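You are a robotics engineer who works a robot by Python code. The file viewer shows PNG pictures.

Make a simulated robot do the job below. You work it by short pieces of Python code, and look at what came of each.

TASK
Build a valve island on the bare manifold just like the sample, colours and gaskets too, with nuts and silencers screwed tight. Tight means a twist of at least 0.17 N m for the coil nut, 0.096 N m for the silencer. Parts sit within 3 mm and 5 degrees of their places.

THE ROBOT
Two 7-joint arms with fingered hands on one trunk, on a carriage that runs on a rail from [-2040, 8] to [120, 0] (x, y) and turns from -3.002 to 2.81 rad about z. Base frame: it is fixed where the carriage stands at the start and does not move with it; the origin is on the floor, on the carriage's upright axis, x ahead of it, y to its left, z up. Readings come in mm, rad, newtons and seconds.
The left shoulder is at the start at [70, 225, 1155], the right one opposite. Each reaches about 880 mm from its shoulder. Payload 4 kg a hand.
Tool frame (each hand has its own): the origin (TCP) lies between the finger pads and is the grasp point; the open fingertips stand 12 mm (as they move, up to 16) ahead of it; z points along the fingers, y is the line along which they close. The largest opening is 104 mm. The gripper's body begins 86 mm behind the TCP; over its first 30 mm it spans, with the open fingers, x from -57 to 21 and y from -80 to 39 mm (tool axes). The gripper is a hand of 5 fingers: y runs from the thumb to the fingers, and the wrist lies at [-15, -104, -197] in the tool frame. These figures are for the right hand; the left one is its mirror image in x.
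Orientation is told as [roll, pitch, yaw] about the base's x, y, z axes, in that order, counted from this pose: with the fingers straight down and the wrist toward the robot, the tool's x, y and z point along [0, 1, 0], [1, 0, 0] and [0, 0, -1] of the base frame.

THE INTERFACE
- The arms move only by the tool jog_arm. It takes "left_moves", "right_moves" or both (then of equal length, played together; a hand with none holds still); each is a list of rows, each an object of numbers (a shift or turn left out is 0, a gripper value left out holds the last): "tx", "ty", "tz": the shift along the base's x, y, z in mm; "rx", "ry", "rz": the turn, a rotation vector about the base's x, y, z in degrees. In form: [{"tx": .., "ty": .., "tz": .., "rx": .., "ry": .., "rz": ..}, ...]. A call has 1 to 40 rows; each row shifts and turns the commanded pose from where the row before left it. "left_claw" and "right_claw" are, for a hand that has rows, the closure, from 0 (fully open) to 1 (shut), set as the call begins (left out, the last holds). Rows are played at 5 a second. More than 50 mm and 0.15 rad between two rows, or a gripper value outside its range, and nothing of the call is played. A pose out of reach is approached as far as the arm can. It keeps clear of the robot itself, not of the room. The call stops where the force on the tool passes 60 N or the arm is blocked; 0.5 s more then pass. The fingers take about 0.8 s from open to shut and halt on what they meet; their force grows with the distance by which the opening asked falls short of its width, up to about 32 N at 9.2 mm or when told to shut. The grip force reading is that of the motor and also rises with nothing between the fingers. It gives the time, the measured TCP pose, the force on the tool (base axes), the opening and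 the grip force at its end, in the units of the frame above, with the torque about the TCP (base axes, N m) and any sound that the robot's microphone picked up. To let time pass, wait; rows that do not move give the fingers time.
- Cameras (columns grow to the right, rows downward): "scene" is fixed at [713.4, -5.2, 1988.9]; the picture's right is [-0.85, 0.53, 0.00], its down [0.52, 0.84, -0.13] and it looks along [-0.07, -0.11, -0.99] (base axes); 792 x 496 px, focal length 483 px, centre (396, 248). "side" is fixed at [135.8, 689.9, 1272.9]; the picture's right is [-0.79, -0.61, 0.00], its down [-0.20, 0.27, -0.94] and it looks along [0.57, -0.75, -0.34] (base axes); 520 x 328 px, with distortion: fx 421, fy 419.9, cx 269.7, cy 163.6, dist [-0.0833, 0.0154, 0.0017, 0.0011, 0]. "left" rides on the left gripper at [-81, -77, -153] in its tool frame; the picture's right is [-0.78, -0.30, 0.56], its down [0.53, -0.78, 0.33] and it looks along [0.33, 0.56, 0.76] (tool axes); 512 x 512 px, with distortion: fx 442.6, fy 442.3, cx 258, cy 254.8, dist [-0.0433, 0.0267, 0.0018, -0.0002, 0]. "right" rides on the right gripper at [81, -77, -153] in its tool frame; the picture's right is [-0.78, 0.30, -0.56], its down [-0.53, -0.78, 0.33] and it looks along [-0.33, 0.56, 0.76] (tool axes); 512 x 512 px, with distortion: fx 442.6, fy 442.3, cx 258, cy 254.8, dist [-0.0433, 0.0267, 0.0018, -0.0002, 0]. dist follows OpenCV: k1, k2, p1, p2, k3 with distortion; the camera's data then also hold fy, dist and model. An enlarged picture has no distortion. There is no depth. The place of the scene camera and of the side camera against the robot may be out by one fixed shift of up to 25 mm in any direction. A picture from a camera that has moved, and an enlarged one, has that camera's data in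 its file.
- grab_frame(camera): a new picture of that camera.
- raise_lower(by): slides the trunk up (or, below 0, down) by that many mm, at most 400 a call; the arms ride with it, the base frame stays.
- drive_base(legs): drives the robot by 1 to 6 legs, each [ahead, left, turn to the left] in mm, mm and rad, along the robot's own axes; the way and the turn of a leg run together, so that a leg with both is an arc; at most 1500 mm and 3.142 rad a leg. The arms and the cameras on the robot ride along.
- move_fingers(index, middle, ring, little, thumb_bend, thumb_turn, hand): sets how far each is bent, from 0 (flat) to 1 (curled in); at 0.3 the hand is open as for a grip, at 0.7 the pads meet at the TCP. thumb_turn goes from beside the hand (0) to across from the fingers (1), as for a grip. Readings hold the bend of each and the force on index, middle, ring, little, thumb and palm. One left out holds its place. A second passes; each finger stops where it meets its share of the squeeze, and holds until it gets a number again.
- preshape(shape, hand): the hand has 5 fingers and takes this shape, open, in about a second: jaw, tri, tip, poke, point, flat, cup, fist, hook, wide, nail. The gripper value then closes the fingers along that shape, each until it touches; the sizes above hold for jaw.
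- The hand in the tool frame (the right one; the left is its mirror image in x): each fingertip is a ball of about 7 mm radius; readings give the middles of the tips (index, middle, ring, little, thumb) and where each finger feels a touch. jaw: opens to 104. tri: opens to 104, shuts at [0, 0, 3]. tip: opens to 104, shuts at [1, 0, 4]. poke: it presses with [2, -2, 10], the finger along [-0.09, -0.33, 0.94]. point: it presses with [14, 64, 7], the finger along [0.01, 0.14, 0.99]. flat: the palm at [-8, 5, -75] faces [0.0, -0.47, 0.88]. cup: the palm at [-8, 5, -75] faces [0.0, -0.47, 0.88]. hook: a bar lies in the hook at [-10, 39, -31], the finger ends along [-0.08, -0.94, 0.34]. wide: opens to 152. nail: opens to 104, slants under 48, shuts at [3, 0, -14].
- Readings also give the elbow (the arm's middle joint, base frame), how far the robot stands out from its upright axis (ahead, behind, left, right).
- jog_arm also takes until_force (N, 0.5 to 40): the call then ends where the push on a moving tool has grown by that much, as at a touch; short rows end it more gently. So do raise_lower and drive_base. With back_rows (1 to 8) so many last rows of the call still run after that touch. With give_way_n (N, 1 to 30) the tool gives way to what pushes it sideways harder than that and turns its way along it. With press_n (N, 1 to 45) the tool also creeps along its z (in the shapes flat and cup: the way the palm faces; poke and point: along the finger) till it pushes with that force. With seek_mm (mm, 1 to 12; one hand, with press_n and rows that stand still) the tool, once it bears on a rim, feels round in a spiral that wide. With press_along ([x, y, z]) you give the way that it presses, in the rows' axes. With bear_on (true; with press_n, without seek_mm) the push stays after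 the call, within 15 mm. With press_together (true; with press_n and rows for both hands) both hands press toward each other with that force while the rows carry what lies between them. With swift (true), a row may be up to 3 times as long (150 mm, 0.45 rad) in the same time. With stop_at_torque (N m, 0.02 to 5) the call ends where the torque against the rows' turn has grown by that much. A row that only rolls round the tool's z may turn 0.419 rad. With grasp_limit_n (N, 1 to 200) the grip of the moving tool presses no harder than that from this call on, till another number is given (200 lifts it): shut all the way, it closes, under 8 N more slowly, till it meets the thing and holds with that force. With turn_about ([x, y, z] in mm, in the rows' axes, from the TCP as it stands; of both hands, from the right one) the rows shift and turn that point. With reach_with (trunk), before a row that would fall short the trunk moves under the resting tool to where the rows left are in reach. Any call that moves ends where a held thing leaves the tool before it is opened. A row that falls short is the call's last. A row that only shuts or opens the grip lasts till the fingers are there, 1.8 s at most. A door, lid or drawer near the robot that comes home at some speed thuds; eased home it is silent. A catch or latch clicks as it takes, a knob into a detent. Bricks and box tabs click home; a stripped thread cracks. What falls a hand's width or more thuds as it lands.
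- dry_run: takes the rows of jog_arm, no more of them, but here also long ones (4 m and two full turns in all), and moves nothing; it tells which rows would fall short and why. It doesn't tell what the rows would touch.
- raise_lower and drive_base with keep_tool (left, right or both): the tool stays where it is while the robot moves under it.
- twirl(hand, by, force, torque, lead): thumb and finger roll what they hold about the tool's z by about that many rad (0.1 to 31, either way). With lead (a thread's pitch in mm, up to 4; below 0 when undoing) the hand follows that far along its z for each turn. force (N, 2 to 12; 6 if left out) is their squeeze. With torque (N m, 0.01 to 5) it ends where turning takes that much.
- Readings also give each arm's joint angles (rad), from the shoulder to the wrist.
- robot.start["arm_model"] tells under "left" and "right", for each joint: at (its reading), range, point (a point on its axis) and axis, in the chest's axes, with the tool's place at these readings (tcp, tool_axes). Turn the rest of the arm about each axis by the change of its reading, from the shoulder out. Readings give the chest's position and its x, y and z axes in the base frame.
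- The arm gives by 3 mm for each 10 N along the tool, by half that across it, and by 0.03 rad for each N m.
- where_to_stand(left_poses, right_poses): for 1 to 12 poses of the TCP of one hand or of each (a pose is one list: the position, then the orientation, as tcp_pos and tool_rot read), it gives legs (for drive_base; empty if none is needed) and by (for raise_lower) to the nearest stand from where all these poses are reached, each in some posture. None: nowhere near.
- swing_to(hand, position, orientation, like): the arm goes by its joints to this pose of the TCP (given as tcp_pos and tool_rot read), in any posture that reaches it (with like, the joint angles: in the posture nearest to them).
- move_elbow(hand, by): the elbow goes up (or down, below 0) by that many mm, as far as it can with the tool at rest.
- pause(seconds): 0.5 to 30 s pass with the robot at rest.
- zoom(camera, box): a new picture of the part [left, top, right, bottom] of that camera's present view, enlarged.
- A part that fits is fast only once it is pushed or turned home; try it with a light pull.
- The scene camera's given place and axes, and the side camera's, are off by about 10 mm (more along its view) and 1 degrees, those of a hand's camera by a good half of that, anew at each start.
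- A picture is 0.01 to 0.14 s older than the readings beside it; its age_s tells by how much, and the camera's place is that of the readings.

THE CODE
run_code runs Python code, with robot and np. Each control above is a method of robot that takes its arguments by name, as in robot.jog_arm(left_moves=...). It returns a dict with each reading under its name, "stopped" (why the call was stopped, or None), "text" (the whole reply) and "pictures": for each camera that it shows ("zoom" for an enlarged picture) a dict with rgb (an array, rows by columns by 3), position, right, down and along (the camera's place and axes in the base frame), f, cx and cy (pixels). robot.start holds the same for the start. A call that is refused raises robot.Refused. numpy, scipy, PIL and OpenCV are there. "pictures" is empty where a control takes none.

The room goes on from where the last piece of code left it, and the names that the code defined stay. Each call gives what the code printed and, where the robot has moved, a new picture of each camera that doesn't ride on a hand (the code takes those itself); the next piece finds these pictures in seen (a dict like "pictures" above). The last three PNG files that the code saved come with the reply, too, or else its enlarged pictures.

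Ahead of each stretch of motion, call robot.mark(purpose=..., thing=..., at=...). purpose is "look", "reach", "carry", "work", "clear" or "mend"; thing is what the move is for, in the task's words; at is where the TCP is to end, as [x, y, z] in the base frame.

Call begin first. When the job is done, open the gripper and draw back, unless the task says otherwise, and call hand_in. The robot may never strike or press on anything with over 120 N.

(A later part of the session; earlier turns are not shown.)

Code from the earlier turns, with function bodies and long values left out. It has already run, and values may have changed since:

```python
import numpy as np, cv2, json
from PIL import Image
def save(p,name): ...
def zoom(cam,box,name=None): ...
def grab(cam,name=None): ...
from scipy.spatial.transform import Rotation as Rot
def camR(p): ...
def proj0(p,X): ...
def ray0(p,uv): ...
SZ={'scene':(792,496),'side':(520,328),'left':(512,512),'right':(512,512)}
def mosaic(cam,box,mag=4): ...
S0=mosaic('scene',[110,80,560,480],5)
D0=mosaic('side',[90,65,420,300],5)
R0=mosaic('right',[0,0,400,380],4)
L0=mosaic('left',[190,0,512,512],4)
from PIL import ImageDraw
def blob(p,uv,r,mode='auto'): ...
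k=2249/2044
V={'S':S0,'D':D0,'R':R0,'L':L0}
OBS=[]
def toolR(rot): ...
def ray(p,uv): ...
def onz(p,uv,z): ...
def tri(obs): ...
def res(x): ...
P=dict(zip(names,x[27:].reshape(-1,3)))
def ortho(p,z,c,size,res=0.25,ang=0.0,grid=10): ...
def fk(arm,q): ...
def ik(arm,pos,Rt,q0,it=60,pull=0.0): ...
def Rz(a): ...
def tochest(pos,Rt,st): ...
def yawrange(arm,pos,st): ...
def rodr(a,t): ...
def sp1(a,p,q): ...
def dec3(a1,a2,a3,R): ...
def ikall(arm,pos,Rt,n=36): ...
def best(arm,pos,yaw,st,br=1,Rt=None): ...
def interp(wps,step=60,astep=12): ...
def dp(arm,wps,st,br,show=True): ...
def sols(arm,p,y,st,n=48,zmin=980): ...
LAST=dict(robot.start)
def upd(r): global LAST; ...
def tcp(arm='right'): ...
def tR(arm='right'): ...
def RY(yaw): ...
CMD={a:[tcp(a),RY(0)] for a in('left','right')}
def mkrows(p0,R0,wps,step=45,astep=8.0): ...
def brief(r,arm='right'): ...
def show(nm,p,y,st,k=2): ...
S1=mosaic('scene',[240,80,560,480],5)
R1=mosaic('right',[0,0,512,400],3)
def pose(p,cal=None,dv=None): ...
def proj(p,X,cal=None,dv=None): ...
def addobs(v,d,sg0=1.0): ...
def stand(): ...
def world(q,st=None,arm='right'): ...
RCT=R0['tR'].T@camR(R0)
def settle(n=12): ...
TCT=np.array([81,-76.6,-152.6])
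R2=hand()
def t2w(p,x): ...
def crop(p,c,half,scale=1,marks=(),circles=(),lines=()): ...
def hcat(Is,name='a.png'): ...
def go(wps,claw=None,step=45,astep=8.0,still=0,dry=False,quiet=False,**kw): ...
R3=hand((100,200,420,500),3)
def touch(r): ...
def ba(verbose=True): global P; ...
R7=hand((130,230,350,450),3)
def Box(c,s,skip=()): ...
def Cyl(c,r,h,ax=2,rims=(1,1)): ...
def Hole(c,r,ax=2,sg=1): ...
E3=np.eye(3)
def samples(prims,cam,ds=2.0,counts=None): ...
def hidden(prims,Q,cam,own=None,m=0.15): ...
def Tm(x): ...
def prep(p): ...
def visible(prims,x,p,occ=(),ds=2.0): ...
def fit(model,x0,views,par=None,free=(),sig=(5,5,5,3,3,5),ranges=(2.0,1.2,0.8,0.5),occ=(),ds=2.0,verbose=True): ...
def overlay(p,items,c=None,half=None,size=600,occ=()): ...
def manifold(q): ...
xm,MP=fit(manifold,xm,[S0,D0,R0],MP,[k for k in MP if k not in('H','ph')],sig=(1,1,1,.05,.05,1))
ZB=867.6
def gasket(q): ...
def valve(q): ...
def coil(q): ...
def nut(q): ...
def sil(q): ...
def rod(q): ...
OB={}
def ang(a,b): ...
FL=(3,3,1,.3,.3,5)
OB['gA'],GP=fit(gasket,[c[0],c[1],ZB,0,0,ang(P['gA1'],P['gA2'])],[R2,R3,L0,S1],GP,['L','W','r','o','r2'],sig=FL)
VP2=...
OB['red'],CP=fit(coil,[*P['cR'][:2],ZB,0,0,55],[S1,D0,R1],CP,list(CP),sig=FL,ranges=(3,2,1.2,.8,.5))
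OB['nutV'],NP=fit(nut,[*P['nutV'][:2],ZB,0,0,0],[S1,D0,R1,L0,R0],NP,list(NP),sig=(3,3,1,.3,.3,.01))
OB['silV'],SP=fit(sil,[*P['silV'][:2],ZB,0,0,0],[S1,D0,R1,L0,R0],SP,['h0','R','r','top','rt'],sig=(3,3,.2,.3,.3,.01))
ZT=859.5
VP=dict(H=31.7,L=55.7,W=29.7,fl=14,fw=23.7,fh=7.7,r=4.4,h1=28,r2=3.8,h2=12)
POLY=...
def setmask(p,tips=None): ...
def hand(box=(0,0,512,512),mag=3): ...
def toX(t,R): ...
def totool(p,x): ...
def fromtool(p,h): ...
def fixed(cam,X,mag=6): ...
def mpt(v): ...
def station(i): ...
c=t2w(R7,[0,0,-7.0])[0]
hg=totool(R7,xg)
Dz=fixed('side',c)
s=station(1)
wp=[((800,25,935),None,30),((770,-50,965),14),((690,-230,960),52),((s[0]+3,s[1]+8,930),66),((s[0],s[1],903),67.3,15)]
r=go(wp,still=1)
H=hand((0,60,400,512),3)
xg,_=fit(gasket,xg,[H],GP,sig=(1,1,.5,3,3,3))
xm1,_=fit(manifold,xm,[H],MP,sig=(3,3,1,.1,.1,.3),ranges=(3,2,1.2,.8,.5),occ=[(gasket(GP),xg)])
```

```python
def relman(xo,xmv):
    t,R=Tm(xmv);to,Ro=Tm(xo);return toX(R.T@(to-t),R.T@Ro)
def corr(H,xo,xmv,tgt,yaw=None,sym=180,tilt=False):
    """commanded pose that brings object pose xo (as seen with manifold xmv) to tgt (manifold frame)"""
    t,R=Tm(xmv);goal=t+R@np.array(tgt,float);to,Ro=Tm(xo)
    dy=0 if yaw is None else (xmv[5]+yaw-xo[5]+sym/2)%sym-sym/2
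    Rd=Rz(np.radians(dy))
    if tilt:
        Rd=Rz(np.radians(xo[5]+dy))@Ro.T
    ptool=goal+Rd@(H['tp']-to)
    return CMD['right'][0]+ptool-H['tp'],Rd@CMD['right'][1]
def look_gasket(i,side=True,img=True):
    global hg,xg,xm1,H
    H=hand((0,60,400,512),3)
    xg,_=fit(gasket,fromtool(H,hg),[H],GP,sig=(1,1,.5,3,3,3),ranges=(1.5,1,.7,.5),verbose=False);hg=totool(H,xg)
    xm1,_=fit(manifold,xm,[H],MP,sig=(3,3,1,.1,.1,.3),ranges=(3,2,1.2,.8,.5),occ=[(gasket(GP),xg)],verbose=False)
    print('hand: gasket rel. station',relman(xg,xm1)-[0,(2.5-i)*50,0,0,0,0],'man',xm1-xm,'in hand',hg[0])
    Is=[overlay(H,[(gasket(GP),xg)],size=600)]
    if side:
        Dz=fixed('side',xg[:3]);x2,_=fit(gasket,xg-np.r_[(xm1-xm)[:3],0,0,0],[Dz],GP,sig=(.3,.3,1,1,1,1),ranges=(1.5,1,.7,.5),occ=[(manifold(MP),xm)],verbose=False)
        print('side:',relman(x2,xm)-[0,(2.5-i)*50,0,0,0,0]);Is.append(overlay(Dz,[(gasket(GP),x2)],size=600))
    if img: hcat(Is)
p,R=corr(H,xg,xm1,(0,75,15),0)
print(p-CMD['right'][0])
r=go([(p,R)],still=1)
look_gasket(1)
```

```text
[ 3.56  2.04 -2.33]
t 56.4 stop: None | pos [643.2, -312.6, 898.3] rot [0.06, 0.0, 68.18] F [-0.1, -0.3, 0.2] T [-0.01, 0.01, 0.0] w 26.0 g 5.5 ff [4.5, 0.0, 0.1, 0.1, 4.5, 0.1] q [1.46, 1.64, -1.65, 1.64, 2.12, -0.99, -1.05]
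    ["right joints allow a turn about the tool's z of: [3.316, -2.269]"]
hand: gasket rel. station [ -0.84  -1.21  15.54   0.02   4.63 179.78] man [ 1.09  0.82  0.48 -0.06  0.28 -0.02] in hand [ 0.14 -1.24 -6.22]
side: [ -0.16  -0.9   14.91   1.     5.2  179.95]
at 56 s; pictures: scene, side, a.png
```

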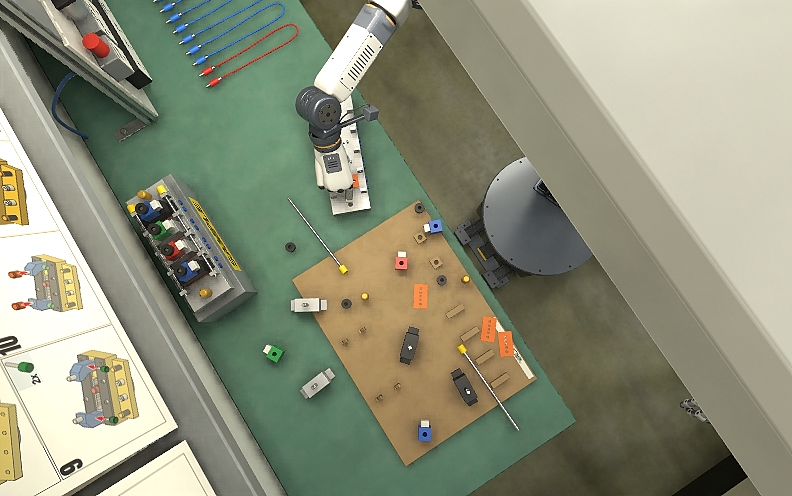

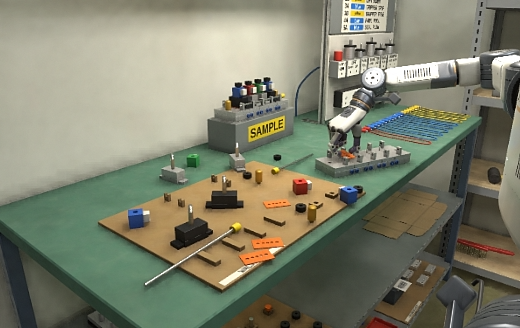

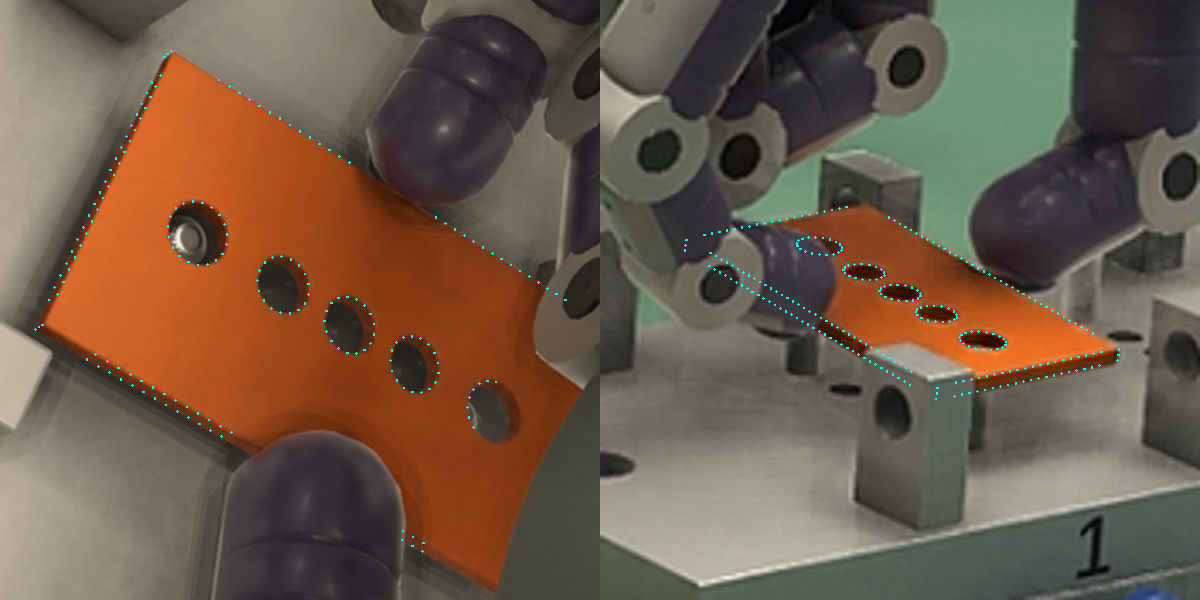

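```python
p0,R=CMD['right'];d=Rz(np.radians(xm[5]))@np.array([0.6,1.15,0])
r=go([(p0+d+[0,0,-0.7],None),(p0+d+[0,0,-18.5],None,2.5)],until_force=2.5);touch(r)
look_gasket(1)
```

```text
t 58.8 stop: stopped in row 9 (right hand): the force on the tool changed by as much as was asked; the commanded pose now lies on the row's line, as far along as the tool got | pos [644.7, -312.0, 883.2] rot [0.06, 0.0, 68.18] F [0.1, 1.1, 1.0] T [0.03, 0.02, -0.01] w 26.0 g 4.8 ff [5.9, 0.1, 0.5, 0.0, 5.6, 0.0] q [1.44, 1.62, -1.66, 1.63, 2.14, -0.95, -1.07]
    ["right joints allow a turn about the tool's z of: [3.491, -2.269]", "stopped in row 9 (right hand): the force on the tool changed by as much as was asked; the commanded pose now lies on the row's line, as far along as the tool got"]
   tips [1.6, 20.1, -13.4] [-9.0, -3.4, -57.2] [2.6, -23.3, -13.8] touch [[-1.9, 14.9, -8.2], None, [-29.4, 18.8, -27.8], None, [-1.2, -16.8, -6.8]]
hand: gasket rel. station [   0.12    0.36    0.91   -0.88   -0.28 -179.63] man [ 1.64  0.87  1.6  -0.08  0.15 -0.07] in hand [ 0.46 -1.3  -6.41]
side: [  0.54   0.56   0.63   0.37   0.14 179.85]
at 59 s; pictures: scene, side, a.png
```

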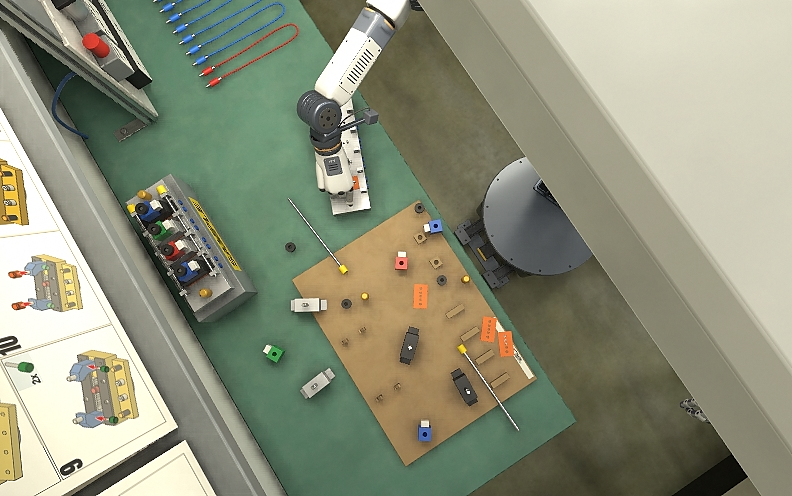

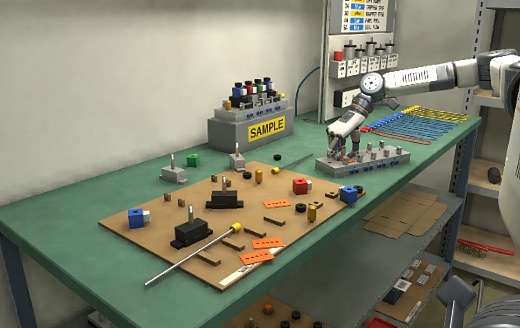

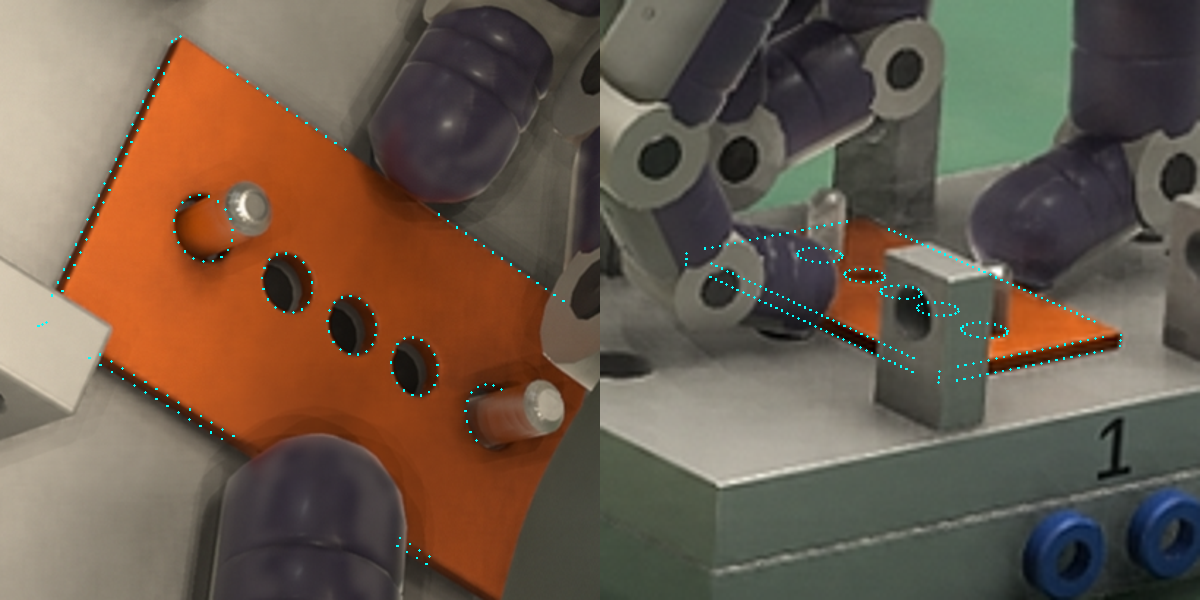

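```python
def omap(p,z,c,size,res,name='a.png',marks=()):
    im=ortho(p,z,c,size,res=res);I=Image.fromarray(im);d=ImageDraw.Draw(I)
    f=lambda X:(im.shape[1]/2-(X[1]-c[1])/res,im.shape[0]/2-(X[0]-c[0])/res)
    for xx in range(400,1151,50):
        a=f((xx,0))[1]; d.line([(0,a),(12,a)],fill='red'); d.text((14,a-5),str(xx),fill='yellow')
    for y in range(-800,451,50):
        a=f((0,y))[0]; d.line([(a,0),(a,12)],fill='red'); d.text((a-10,14),str(y),fill='yellow')
    for X,r,col in marks:
        a,b=f(X);d.ellipse([a-r/res,b-r/res,a+r/res,b+r/res],outline=col)
    I.save(name)
NAIL=[((1,27.5,-14),7),((1,45,-25),8),((0.5,-29,-15),8),((0,-52,-18),9),((-9,15,-38),8),((-28,16,-37),9),((-42,12,-48),8)]
mk=[]
for n,y in(('gB',145),('gC',138.7),('gD',152.6),('gB',-35),('gC',-41.3),('gD',-27.4)):
    mk+=[(OB[n][:3]+RY(y)@np.array(t),r,'cyan' if y>0 else 'red') for t,r in NAIL[:4]]
omap(S1,ZB+4,(620,130),(420,260),0.35,marks=mk)
```

```text
at 59 s; pictures: a.png
```

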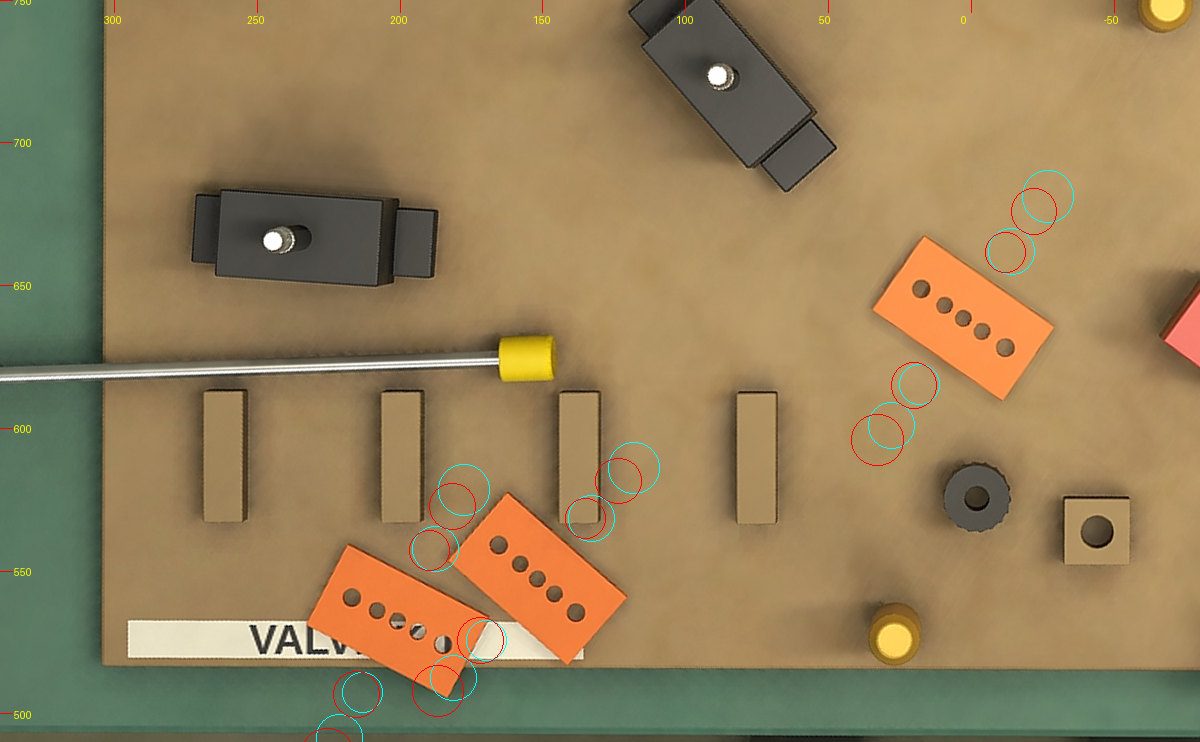

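```python
def addman(name,Hh,x,pts=('p1','p2','h1')):
    V[name]=Hh;t,R=Tm(x)
    loc={'h1':(0,125,0),'h4':(0,-125,0),**{'p%d'%i:(0,(2.5-i)*50,0) for i in(1,2,3,4)}}
    for n in pts: OBS.append((name,n,proj(Hh,t+R@np.array(loc[n],float))[0],1.0))
addman('H1',H,xm1)
def over(x,yaw,h,z):
    """TCP that puts object x at tool offset h (x,y), TCP height z"""
    return np.r_[(np.array(x[:3])-RY(yaw)@np.array([h[0],h[1],0]))[:2],z]
robot.mark(purpose='clear',thing='gasket',at=[644,-312,915])
p0=CMD['right'][0]
r=go([],still=1,claw=0.6)
pb=over(OB['gB'],145,(-1,-1.2),880)
wp=[(p0+[0,0,14],None,14),(p0+[0,5,45],None),((640,-200,945),95),((pb[0],pb[1]-20,925),140),((pb[0],pb[1],900),145),(pb,145,20)]
go(wp,dry=True)
robot.mark(purpose='reach',thing='gasket',at=[float(a) for a in pb])
r=go(wp,still=1)
H=hand((60,180,400,512),3)
x,_=fit(gasket,OB['gB'],[H],GP,sig=(3,3,.5,.3,.3,1),ranges=(3,2,1.2,.8,.5));print(x-OB['gB'],totool(H,x)[0])
Dz=fixed('side',station(1))
hcat([overlay(H,[(gasket(GP),x)],size=600),crop(Dz,(260,163),160,600/320)])
```

```text
t 60.1 stop: None | pos [644.7, -312.1, 883.6] rot [-0.06, -0.06, 68.07] F [0.2, 0.2, 1.1] T [0.06, -0.07, 0.02] w 41.4 g 0.0 ff [0.0, 0.0, 1.4, 0.1, 0.0, 0.0] q [1.44, 1.62, -1.66, 1.63, 2.14, -0.95, -1.07]
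    ["right joints allow a turn about the tool's z of: [3.491, -2.269]"]
14 every row is in reach

t 63.6 stop: None | pos [637.9, 4.1, 880.2] rot [0.17, -0.11, 144.84] F [-0.3, 0.2, 0.7] T [0.02, 0.01, 0.01] w 41.2 g 0.1 ff [0.0, 0.1, 0.0, 0.1, 0.1, 0.0] q [1.43, 0.7, -1.57, 1.27, 2.14, -1.49, -1.67]
    ["right joints allow a turn about the tool's z of: [4.189, -1.571]"]
fit [636.12   3.53 867.64   2.47   0.1   55.  ] sd [0.07 0.39 0.53 0.5  0.29 0.19] n [83] inl 0.86 {}
[-2.34  0.46  0.19  2.94  0.02  0.01] [ 1.8  -1.09 14.12]
at 64 s; pictures: scene, side, a.png
```

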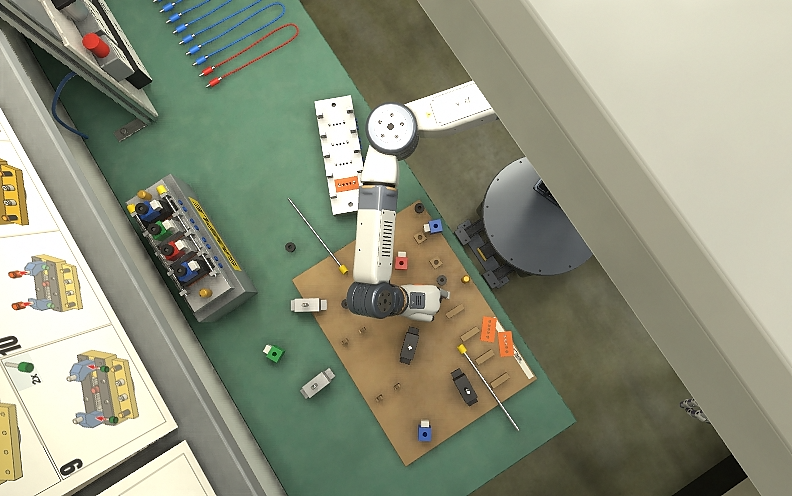

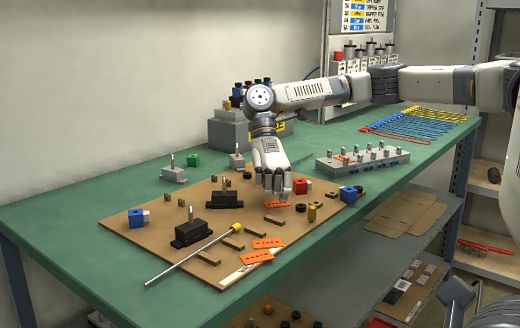

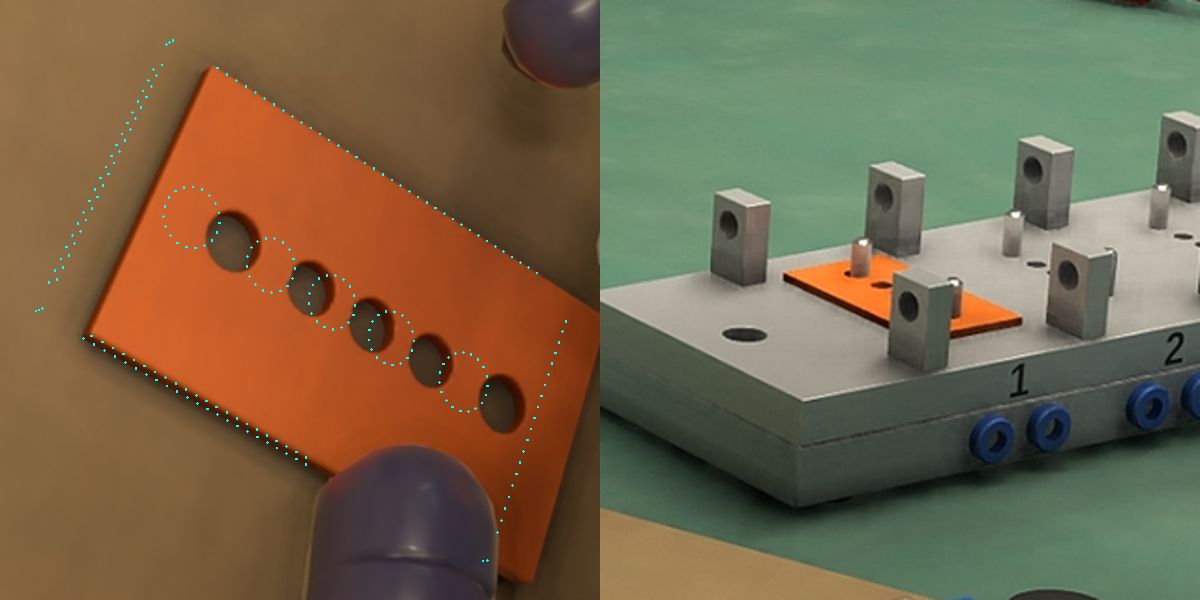

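```python
def coarse(prims,x,p,rng=6,st=0.5,occ=(),dirs=None):
    W,Tn,vs,uv,cn=visible(prims,x,p,occ);W=W[vs];Tn=Tn[vs];uv=uv[vs]
    tn=proj(p,W+0.1*Tn)-uv;tn/=np.linalg.norm(tn,axis=1)[:,None];nr=np.c_[-tn[:,1],tn[:,0]]
    ppm=p['f']/np.linalg.norm(W.mean(0)-pose(p)[0]);g=cv2.GaussianBlur(prep(p),(0,0),max(.5,0.25*ppm));h=max(1,0.4*ppm);bst=(-1,None)
    d1,d2=dirs if dirs is not None else (E3[0],E3[1])
    for a in np.arange(-rng,rng+.01,st):
        for b in np.arange(-rng,rng+.01,st):
            u=proj(p,W+a*d1+b*d2);A=(u+h*nr).astype(np.float32);B=(u-h*nr).astype(np.float32)
            s=np.linalg.norm(cv2.remap(g,A[None,:,0],A[None,:,1],1)-cv2.remap(g,B[None,:,0],B[None,:,1],1),axis=2)
            s=np.minimum(s,25).mean()
            if s>bst[0]: bst=(s,a*d1+b*d2)
    x=np.array(x,float);x[:3]+=bst[1];return x
x=coarse(gasket(GP),OB['gB'],H);x,_=fit(gasket,x,[H],GP,sig=(3,3,.5,.3,.3,1));print(x-OB['gB'])
V['H2']=H;t,R=Tm(x)
for n,s in(('gB1',-18),('gB2',18)): OBS.append(('H2',n,proj(H,t+R@[s,0,2])[0],0.8))
old={n:P[n].copy() for n in P}
ba()
def refit_all():
    global xm
    A=np.array([old[n] for n in old]);B=np.array([P[n] for n in old]);print('mean shift',(B-A).mean(0),'spread',(B-A).std(0))
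    sh=(B-A).mean(0)
    xm,_=fit(manifold,xm+np.r_[sh,0,0,0],[S0,D0,R0],MP,sig=(1,1,1,.05,.05,1),verbose=False)
    for n in OB:
        m,q=(gasket,GP) if n[0]=='g' and len(n)==2 else (valve,VP) if n[0] in'KG' else (nut,NP) if n[:3]=='nut' else (sil,SP) if n[:3]=='sil' else (coil,CP)
        OB[n],_=fit(m,OB[n]+np.r_[sh,0,0,0],[S1,D0],q,sig=(2,2,.5,.2,.2,1),ranges=(1.2,.8,.5),verbose=False)
    print(xm);[print(n,v) for n,v in OB.items()]
refit_all()
H['tp0']=H['tp'].copy()
x=coarse(gasket(GP),OB['gB'],{**H,'dv':None},3);H0={**H,'dv':None};x,_=fit(gasket,x,[H0],GP,sig=(3,3,.5,.3,.3,1));print(x-OB['gB'],totool(H0,x)[0])
```

```text
fit [639.25   6.8  869.19   0.96   0.39  55.23] sd [0.05 0.22 0.33 0.3  0.26 0.12] n [157] inl 0.98 {}
[0.79 3.72 1.74 1.43 0.31 0.24]
right [-0.    0.51 -3.72] [-0.15  0.05 -0.72] sd [0.44 0.44 0.57] [0.07 0.06 0.07]
 dv R4 [-0.85  0.11 -0.26] [ 0.02 -0.01 -0.17]
 dv H1 [-0.08  0.4  -0.39] [-0.2   0.07  0.2 ]
 dv H2 [ 0.15 -0.23 -0.29] [-0.04  0.02  0.02]
cost 48.7 n 136 bad []
h1 [ 660.04 -264.91  888.98] [0.4  0.38 0.53]
h4 [ 563.75 -495.9   888.96] [0.61 0.58 0.54]
gA1 [802.42  18.79 869.51] [0.32 0.34 0.4 ]
h1-h4 250.2497795863573 p1-p4 150.11868383054502
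mean shift [-0.32  2.25  0.04] spread [0.18 0.11 0.06]
[ 611.94 -380.42  888.93   -0.     -0.06  -22.61]
gA [801.25  36.67 867.47  -0.37   0.07  93.88]
gB [638.01   5.28 867.47  -0.49   0.09  55.03]
gC [546.45 154.58 867.53  -0.62   0.07  48.74]
gD [531.59 203.64 867.51  -0.61   0.1   62.65]
K2 [666.85 232.3  867.26  -0.26  -0.1   86.47]
G2 [946.04  44.32 859.08  -0.04  -0.08   4.77]
K1 [721.42  85.97 867.31  -0.81  -0.07  41.43]
G1 [ 868.65 -118.48  867.07    0.06    0.05  -31.62]
red [634.98 -82.6  867.41  -0.1   -0.48  53.61]
b2 [796.95 264.66 867.34  -0.29   0.03  55.79]
b1 [ 520.78 -112.31  867.42   -0.12    0.05  157.73]
green [990.04 -64.62 859.38  -0.18  -0.08 118.32]
nutV [792.91 -73.45 867.48  -0.11   0.2    0.  ]
nutG [ 835.27 -259.71  859.52   -0.74   -0.24   -0.  ]
nutM [576.04   0.32 867.6   -0.08  -0.01  -0.  ]
nutE [ 526.29 -171.58  867.6    -0.73    0.93    0.  ]
silV [746.91 -63.97 867.78   0.13  -0.46   0.01]
silE [530.25  28.5  867.73  -0.04  -0.16  -0.  ]
fit [637.97   4.87 868.82   1.02   0.36  55.27] sd [0.05 0.22 0.34 0.3  0.26 0.12] n [157] inl 0.98 {}
[-0.03 -0.41  1.35  1.51  0.27  0.23] [-0.36 -1.84 12.93]
at 64 s; pictures: none, as the robot has not moved
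```

```python
PIN=(3,3,.03,.02,.02,2)
def aim(Hh,x,h,dz=0,yaw=None):
    """command that brings object x (seen in Hh) to tool offset h, with the tool turned to yaw"""
    R=CMD['right'][1];dy=0
    if yaw is not None:
        cur=np.degrees(np.arctan2(Hh['tR'][1,1],Hh['tR'][0,1]));dy=(yaw-cur+180)%360-180
    Rn=Rz(np.radians(dy))@Hh['tR'];goal=np.array(x[:3])-Rn@np.array([h[0],h[1],0.])
    d=goal-Hh['tp'];d[2]=0
    return CMD['right'][0]+d+[0,0,dz],Rz(np.radians(dy))@R
def pick_gasket(p,R,zc=863.5,lift=True):
    go([(np.r_[p[:2],zc],R,12)],quiet=True)
    r=go([],still=6,press_n=3,quiet=True);brief(r);touch(r)
    r=go([],still=4,claw=1.0,press_n=3,grasp_limit_n=5,quiet=True);brief(r);touch(r)
    if lift:
        r=go([(CMD['right'][0]+[0,0,24],None)],step=8,quiet=True);brief(r);touch(r)
def held_gasket(hx=-1.5):
    global hg,H
    H=hand((130,230,350,450),3);yaw=np.degrees(np.arctan2(H['tR'][1,0],H['tR'][0,0]))
    x=coarse(gasket(GP),[*t2w(H,[hx,-1.2,-6.2])[0],0,0,yaw],H,3)
    x,_=fit(gasket,x,[H],GP,sig=(3,3,.1,3,5,5));hg=totool(H,x);print('in hand',hg[0])
    return x
x,_=fit(gasket,np.r_[x[:2],867.5,0,0,x[5]],[H0],GP,sig=PIN)
p,R=aim(H0,x,(-1.5,-1.2),yaw=x[5]+90);print(p-CMD['right'][0])
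robot.mark(purpose='reach',thing='gasket',at=[float(p[0]),float(p[1]),861])
pick_gasket(p,R,lift=False)
robot.mark(purpose='carry',thing='gasket',at=[*map(float,station(2)[:2]),883])
r=go([(CMD['right'][0]+[0,0,24],None)],step=8,quiet=True);brief(r);touch(r)
x=held_gasket();overlay(H,[(gasket(GP),x)],size=500).save('a.png')
```

```text
fit [638.03   4.79 869.02   0.01   0.    55.21] sd [0.05 0.14 0.24 0.03 0.02 0.11] n [158] inl 0.92 {}
[-0.13 -1.42  0.  ]
t 65.8 stop: None | pos [635.9, 2.4, 862.1] rot [0.17, -0.17, 145.24] F [-0.5, 0.1, 3.1] T [0.06, 0.05, 0.02] w 41.6 g 0.0 ff [2.9, 0.0, 0.0, 0.0, 0.0, 0.0] q [1.39, 0.69, -1.57, 1.25, 2.13, -1.48, -1.7]
   tips [0.2, 28.3, -13.4] [-9.0, -4.1, -47.9] [1.0, -28.0, -15.0] touch [[4.9, 24.1, -5.3], None, None, None, None]
t 67.6 stop: None | pos [637.6, 2.7, 861.0] rot [0.29, -0.06, 145.24] F [1.1, -0.5, 3.8] T [0.0, 0.04, 0.03] w 25.9 g 5.4 ff [8.2, 0.0, 0.1, 0.0, 8.0, 0.1] q [1.39, 0.69, -1.57, 1.25, 2.12, -1.48, -1.7]
   tips [1.8, 17.1, -13.0] [-8.7, -4.3, -51.2] [2.4, -25.1, -14.0] touch [[0.6, 12.6, -8.6], None, None, None, [-0.7, -20.7, -7.4]]
t 68.6 stop: None | pos [638.2, 3.7, 884.5] rot [0.29, -0.06, 145.24] F [-0.3, 0.1, 0.2] T [-0.02, -0.01, 0.02] w 25.9 g 5.3 ff [5.6, 0.0, 0.0, 0.1, 5.5, 0.1] q [1.42, 0.7, -1.55, 1.27, 2.13, -1.51, -1.66]
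   tips [3.1, 16.5, -13.5] [-9.2, -2.8, -57.4] [2.4, -25.1, -14.0] touch [[-0.5, 12.8, -8.0], None, None, None, [-2.4, -18.7, -7.0]]
fit [ 640.36    0.39  890.63   -1.05    1.08 -124.16] sd [0.04 0.09 0.1  0.27 0.28 0.16] n [121] inl 0.95 {}
in hand [-2.   -3.91 -6.23]
at 69 s; pictures: scene, side, a.png
```

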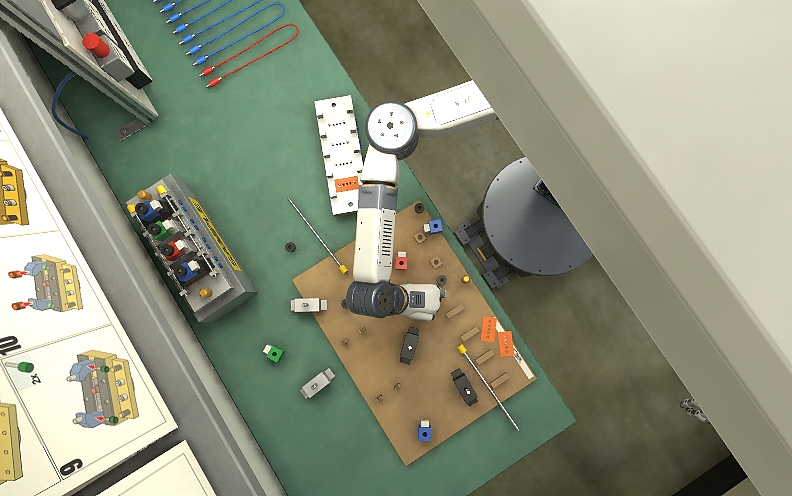

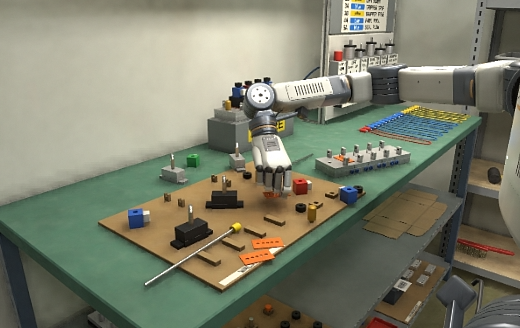

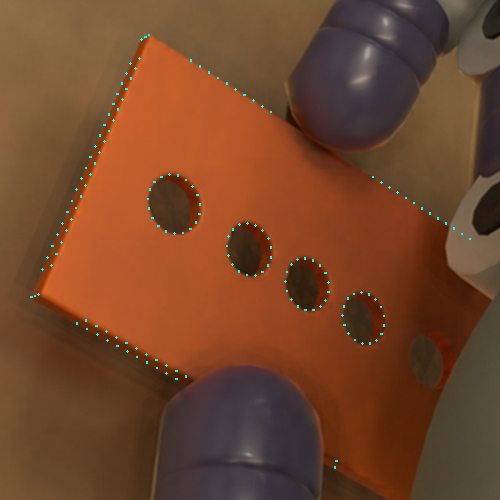

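```python
def toolfor(h,X,oyaw,near,sym=180):
    """tool (z down) that has the held object at X with yaw oyaw; tool yaw nearest to near"""
    Ro=RY(0)@h[1];y0=np.degrees(np.arctan2(Ro[1,0],Ro[0,0]));y=oyaw-y0;y=near+(y-near+sym/2)%sym-sym/2
    return np.array(X)-RY(y)@h[0],float(y)
p,y=toolfor(hg,station(2)+[0,0,17.5],xm[5],67);print(p,y)
p0=CMD['right'][0]
wp=[(p0+[0,-10,40],140),((635,-200,942),95),((p[0]+2,p[1]+10,928),y+2),(p,y,15)]
r=go(wp,still=1,quiet=True);brief(r)
look_gasket(2)
```

```text
[ 621.25 -352.96  900.2 ] 66.80766652210414
t 71.2 stop: stopped in row 11 (right hand): the held thing left the tool; the commanded pose is now the measured one | pos [628.2, -284.7, 931.7] rot [0.06, 0.06, 79.07] F [0.6, -0.3, 0.0] T [-0.04, -0.02, -0.03] w 9.1 g 0.0 ff [0.0, 0.0, 0.0, 0.0, 0.1, 0.0] q [1.39, 1.62, -1.48, 1.69, 2.14, -1.13, -1.12]
hand: gasket rel. station [ -20.51   66.58   49.9    -3.7    -2.83 -162.56] man [-2.63 -1.34 -0.76  0.19  0.08 -0.06] in hand [-1.33 -3.52 -6.34]
side: [ -20.09   66.59   50.49   -3.96   -1.42 -162.39]
at 71 s; pictures: scene, side, a.png
```

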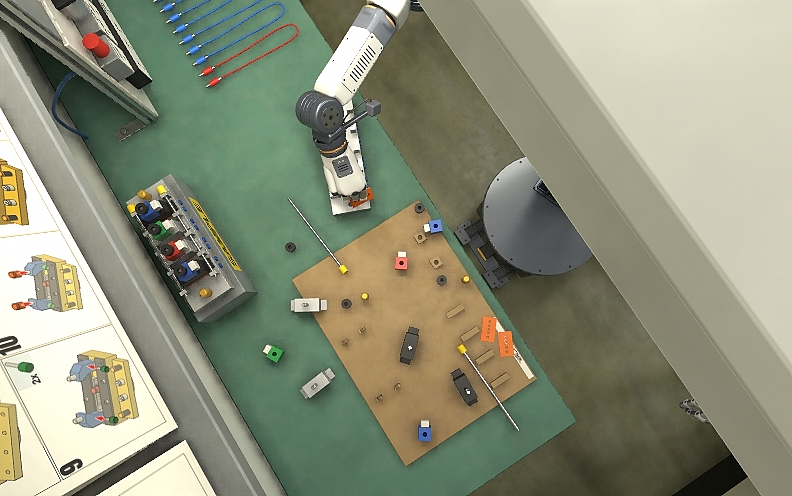

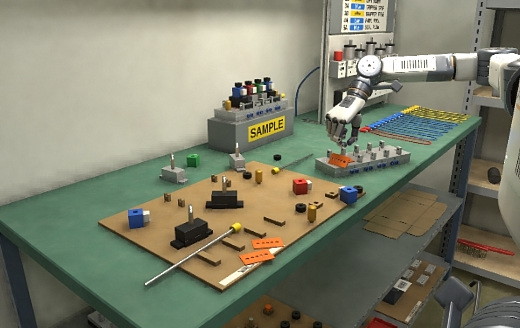

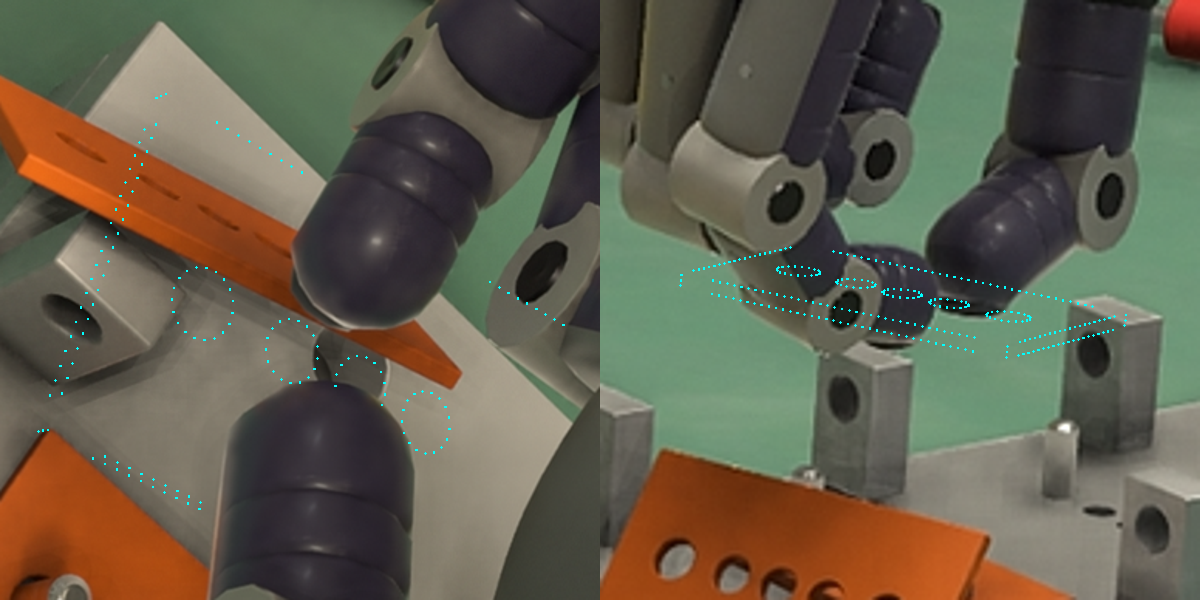

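```python
H=hand((60,150,400,480),3);save(H,'a.png')
Dz=fixed('side',mpt((-10,110,8)));Sz=fixed('scene',mpt((-10,110,8)))
Image.fromarray(Dz['rgb']).resize((1040,656),Image.BICUBIC).save('b.png');save(Sz,'c.png')
print(robot.pause(seconds=0.5)['right_fingertips'] if False else LAST['right_fingertips'])
```

```text
[[3.7, 7.8, -13.1], [-8.9, -4.4, -48.0], [-25.3, -6.7, -54.3], [-36.1, -7.9, -61.5], [3.0, -17.6, -14.8]]
at 71 s; pictures: a.png, b.png, c.png
```

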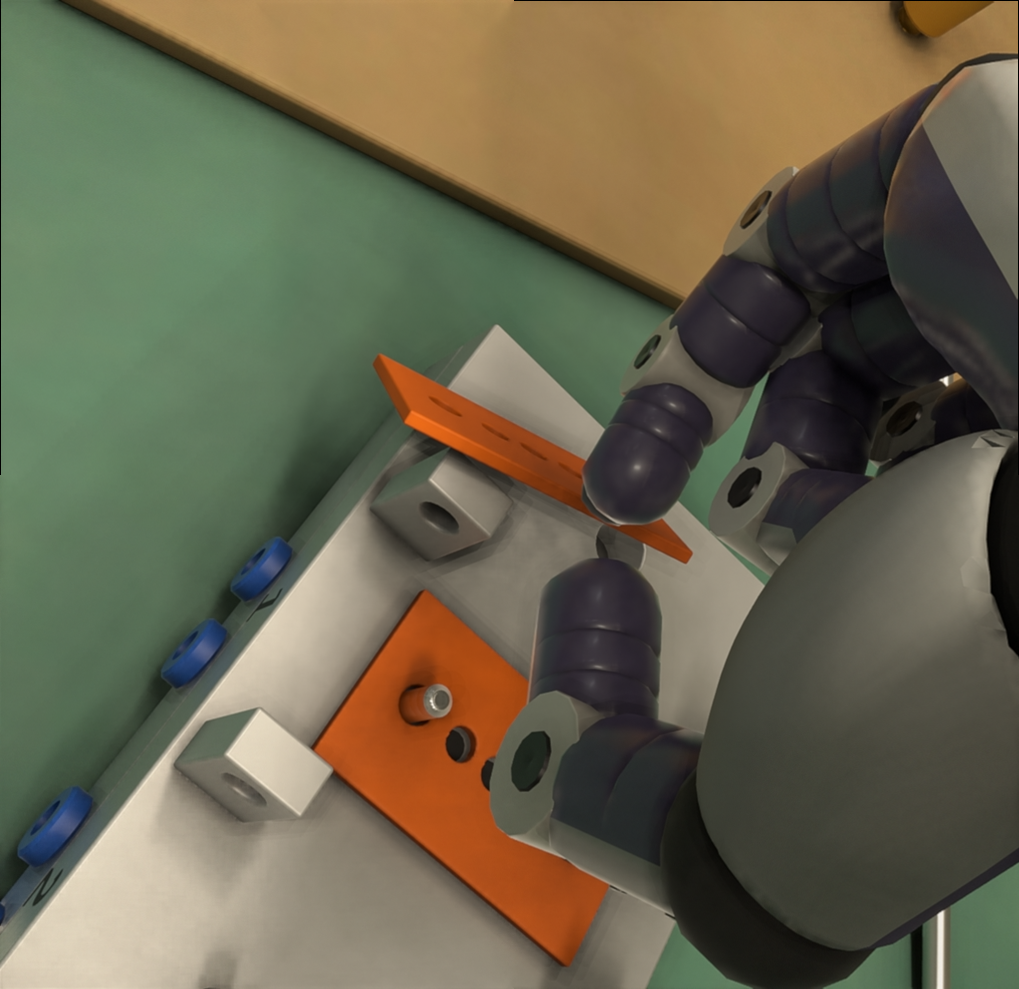

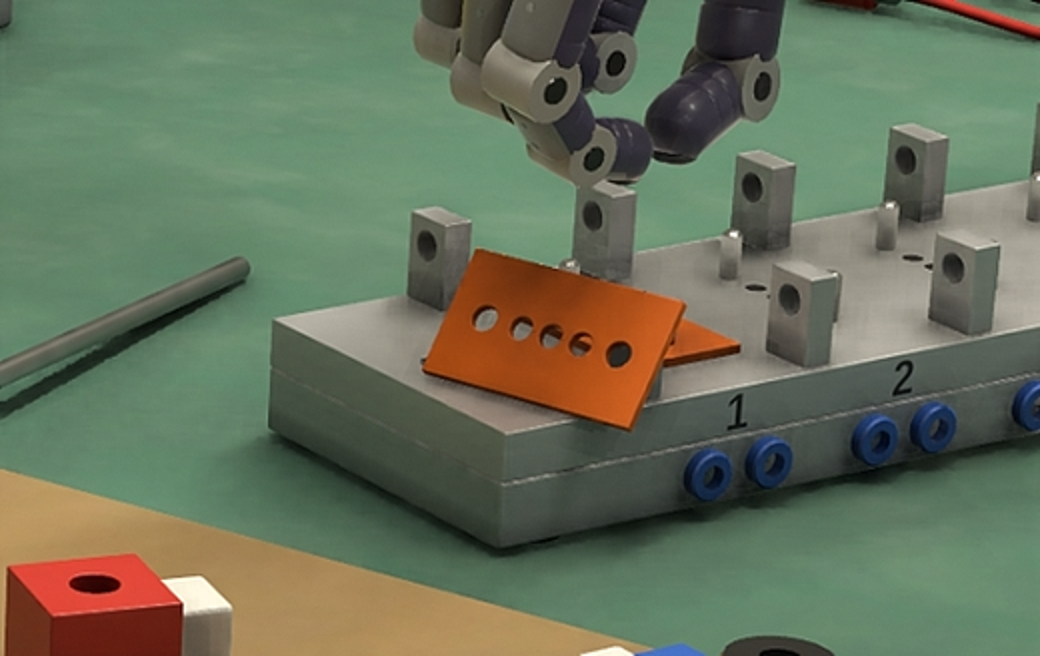

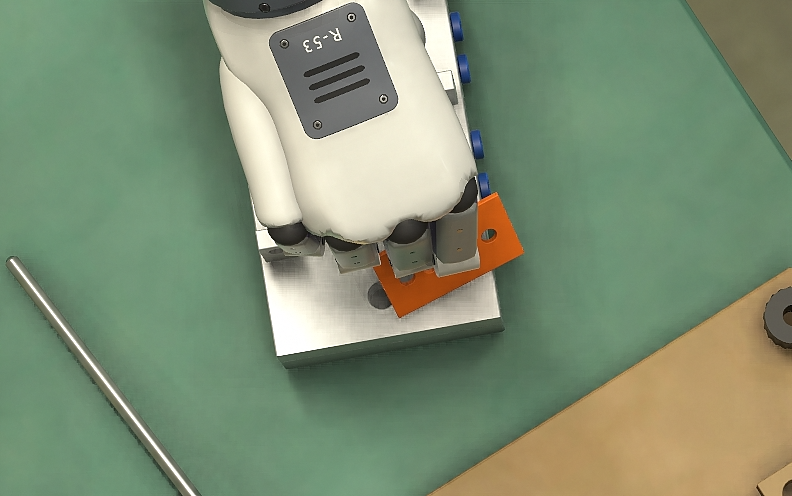

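```python
cs=[tri([(Dz,np.array(a)/2),(H,b)]) for a,b in[((684,301),(406,419)),((630,429),(376,360)),((476,249),(689,555))]]
for c in cs: print(c, relman(np.r_[c[0],0,0,0],xm)[:3])
A,B,C=[c[0] for c in cs];ex=(C-A)/np.linalg.norm(C-A);ey=B-A;ey-=ex*(ex@ey);ey/=np.linalg.norm(ey);ez=np.cross(ex,ey)
x0=toX((B+C)/2-2*ez,np.c_[ex,ey,ez]);print(x0)
xf,_=fit(gasket,x0,[Dz,H],GP,sig=(3,3,3,5,5,5));print(relman(xf,xm))
hcat([overlay(H,[(gasket(GP),xf)],size=500),overlay(Dz,[(gasket(GP),xf)],size=500)],'a.png')
zz=zoom('right',[235,280,320,365],'b.png')
Dz2=fixed('side',t2w(H,[0,0,-14])[0]);uv=proj(Dz2,t2w(H,[0,0,-14]))[0]
ft=np.array(LAST['right_fingertips'])
crop(Dz2,uv,60,7,marks=proj(Dz2,t2w(H,ft[[0,4]]))).save('c.png')
```

```text
(array([ 601.  , -269.6 ,  914.36]), array([1.66, 1.66])) [-52.68  98.09  25.5 ]
(array([ 602.51, -250.17,  889.26]), array([1.21, 1.21])) [-58.79 116.61   0.4 ]
(array([ 656.83, -273.16,  914.03]), array([1.33, 1.33])) [  0.22 116.27  25.11]
[ 629.56 -263.24  900.42  -52.16    0.34   -3.64]
fit [ 627.79 -263.37  901.49  -51.64   -0.01   -4.58] sd [0.08 0.04 0.06 0.1  0.18 0.12] n [133, 160] inl 0.76 {}
[-30.36 114.14  12.6  -51.62   0.05  18.04]
at 71 s; pictures: a.png, b.png, c.png
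```

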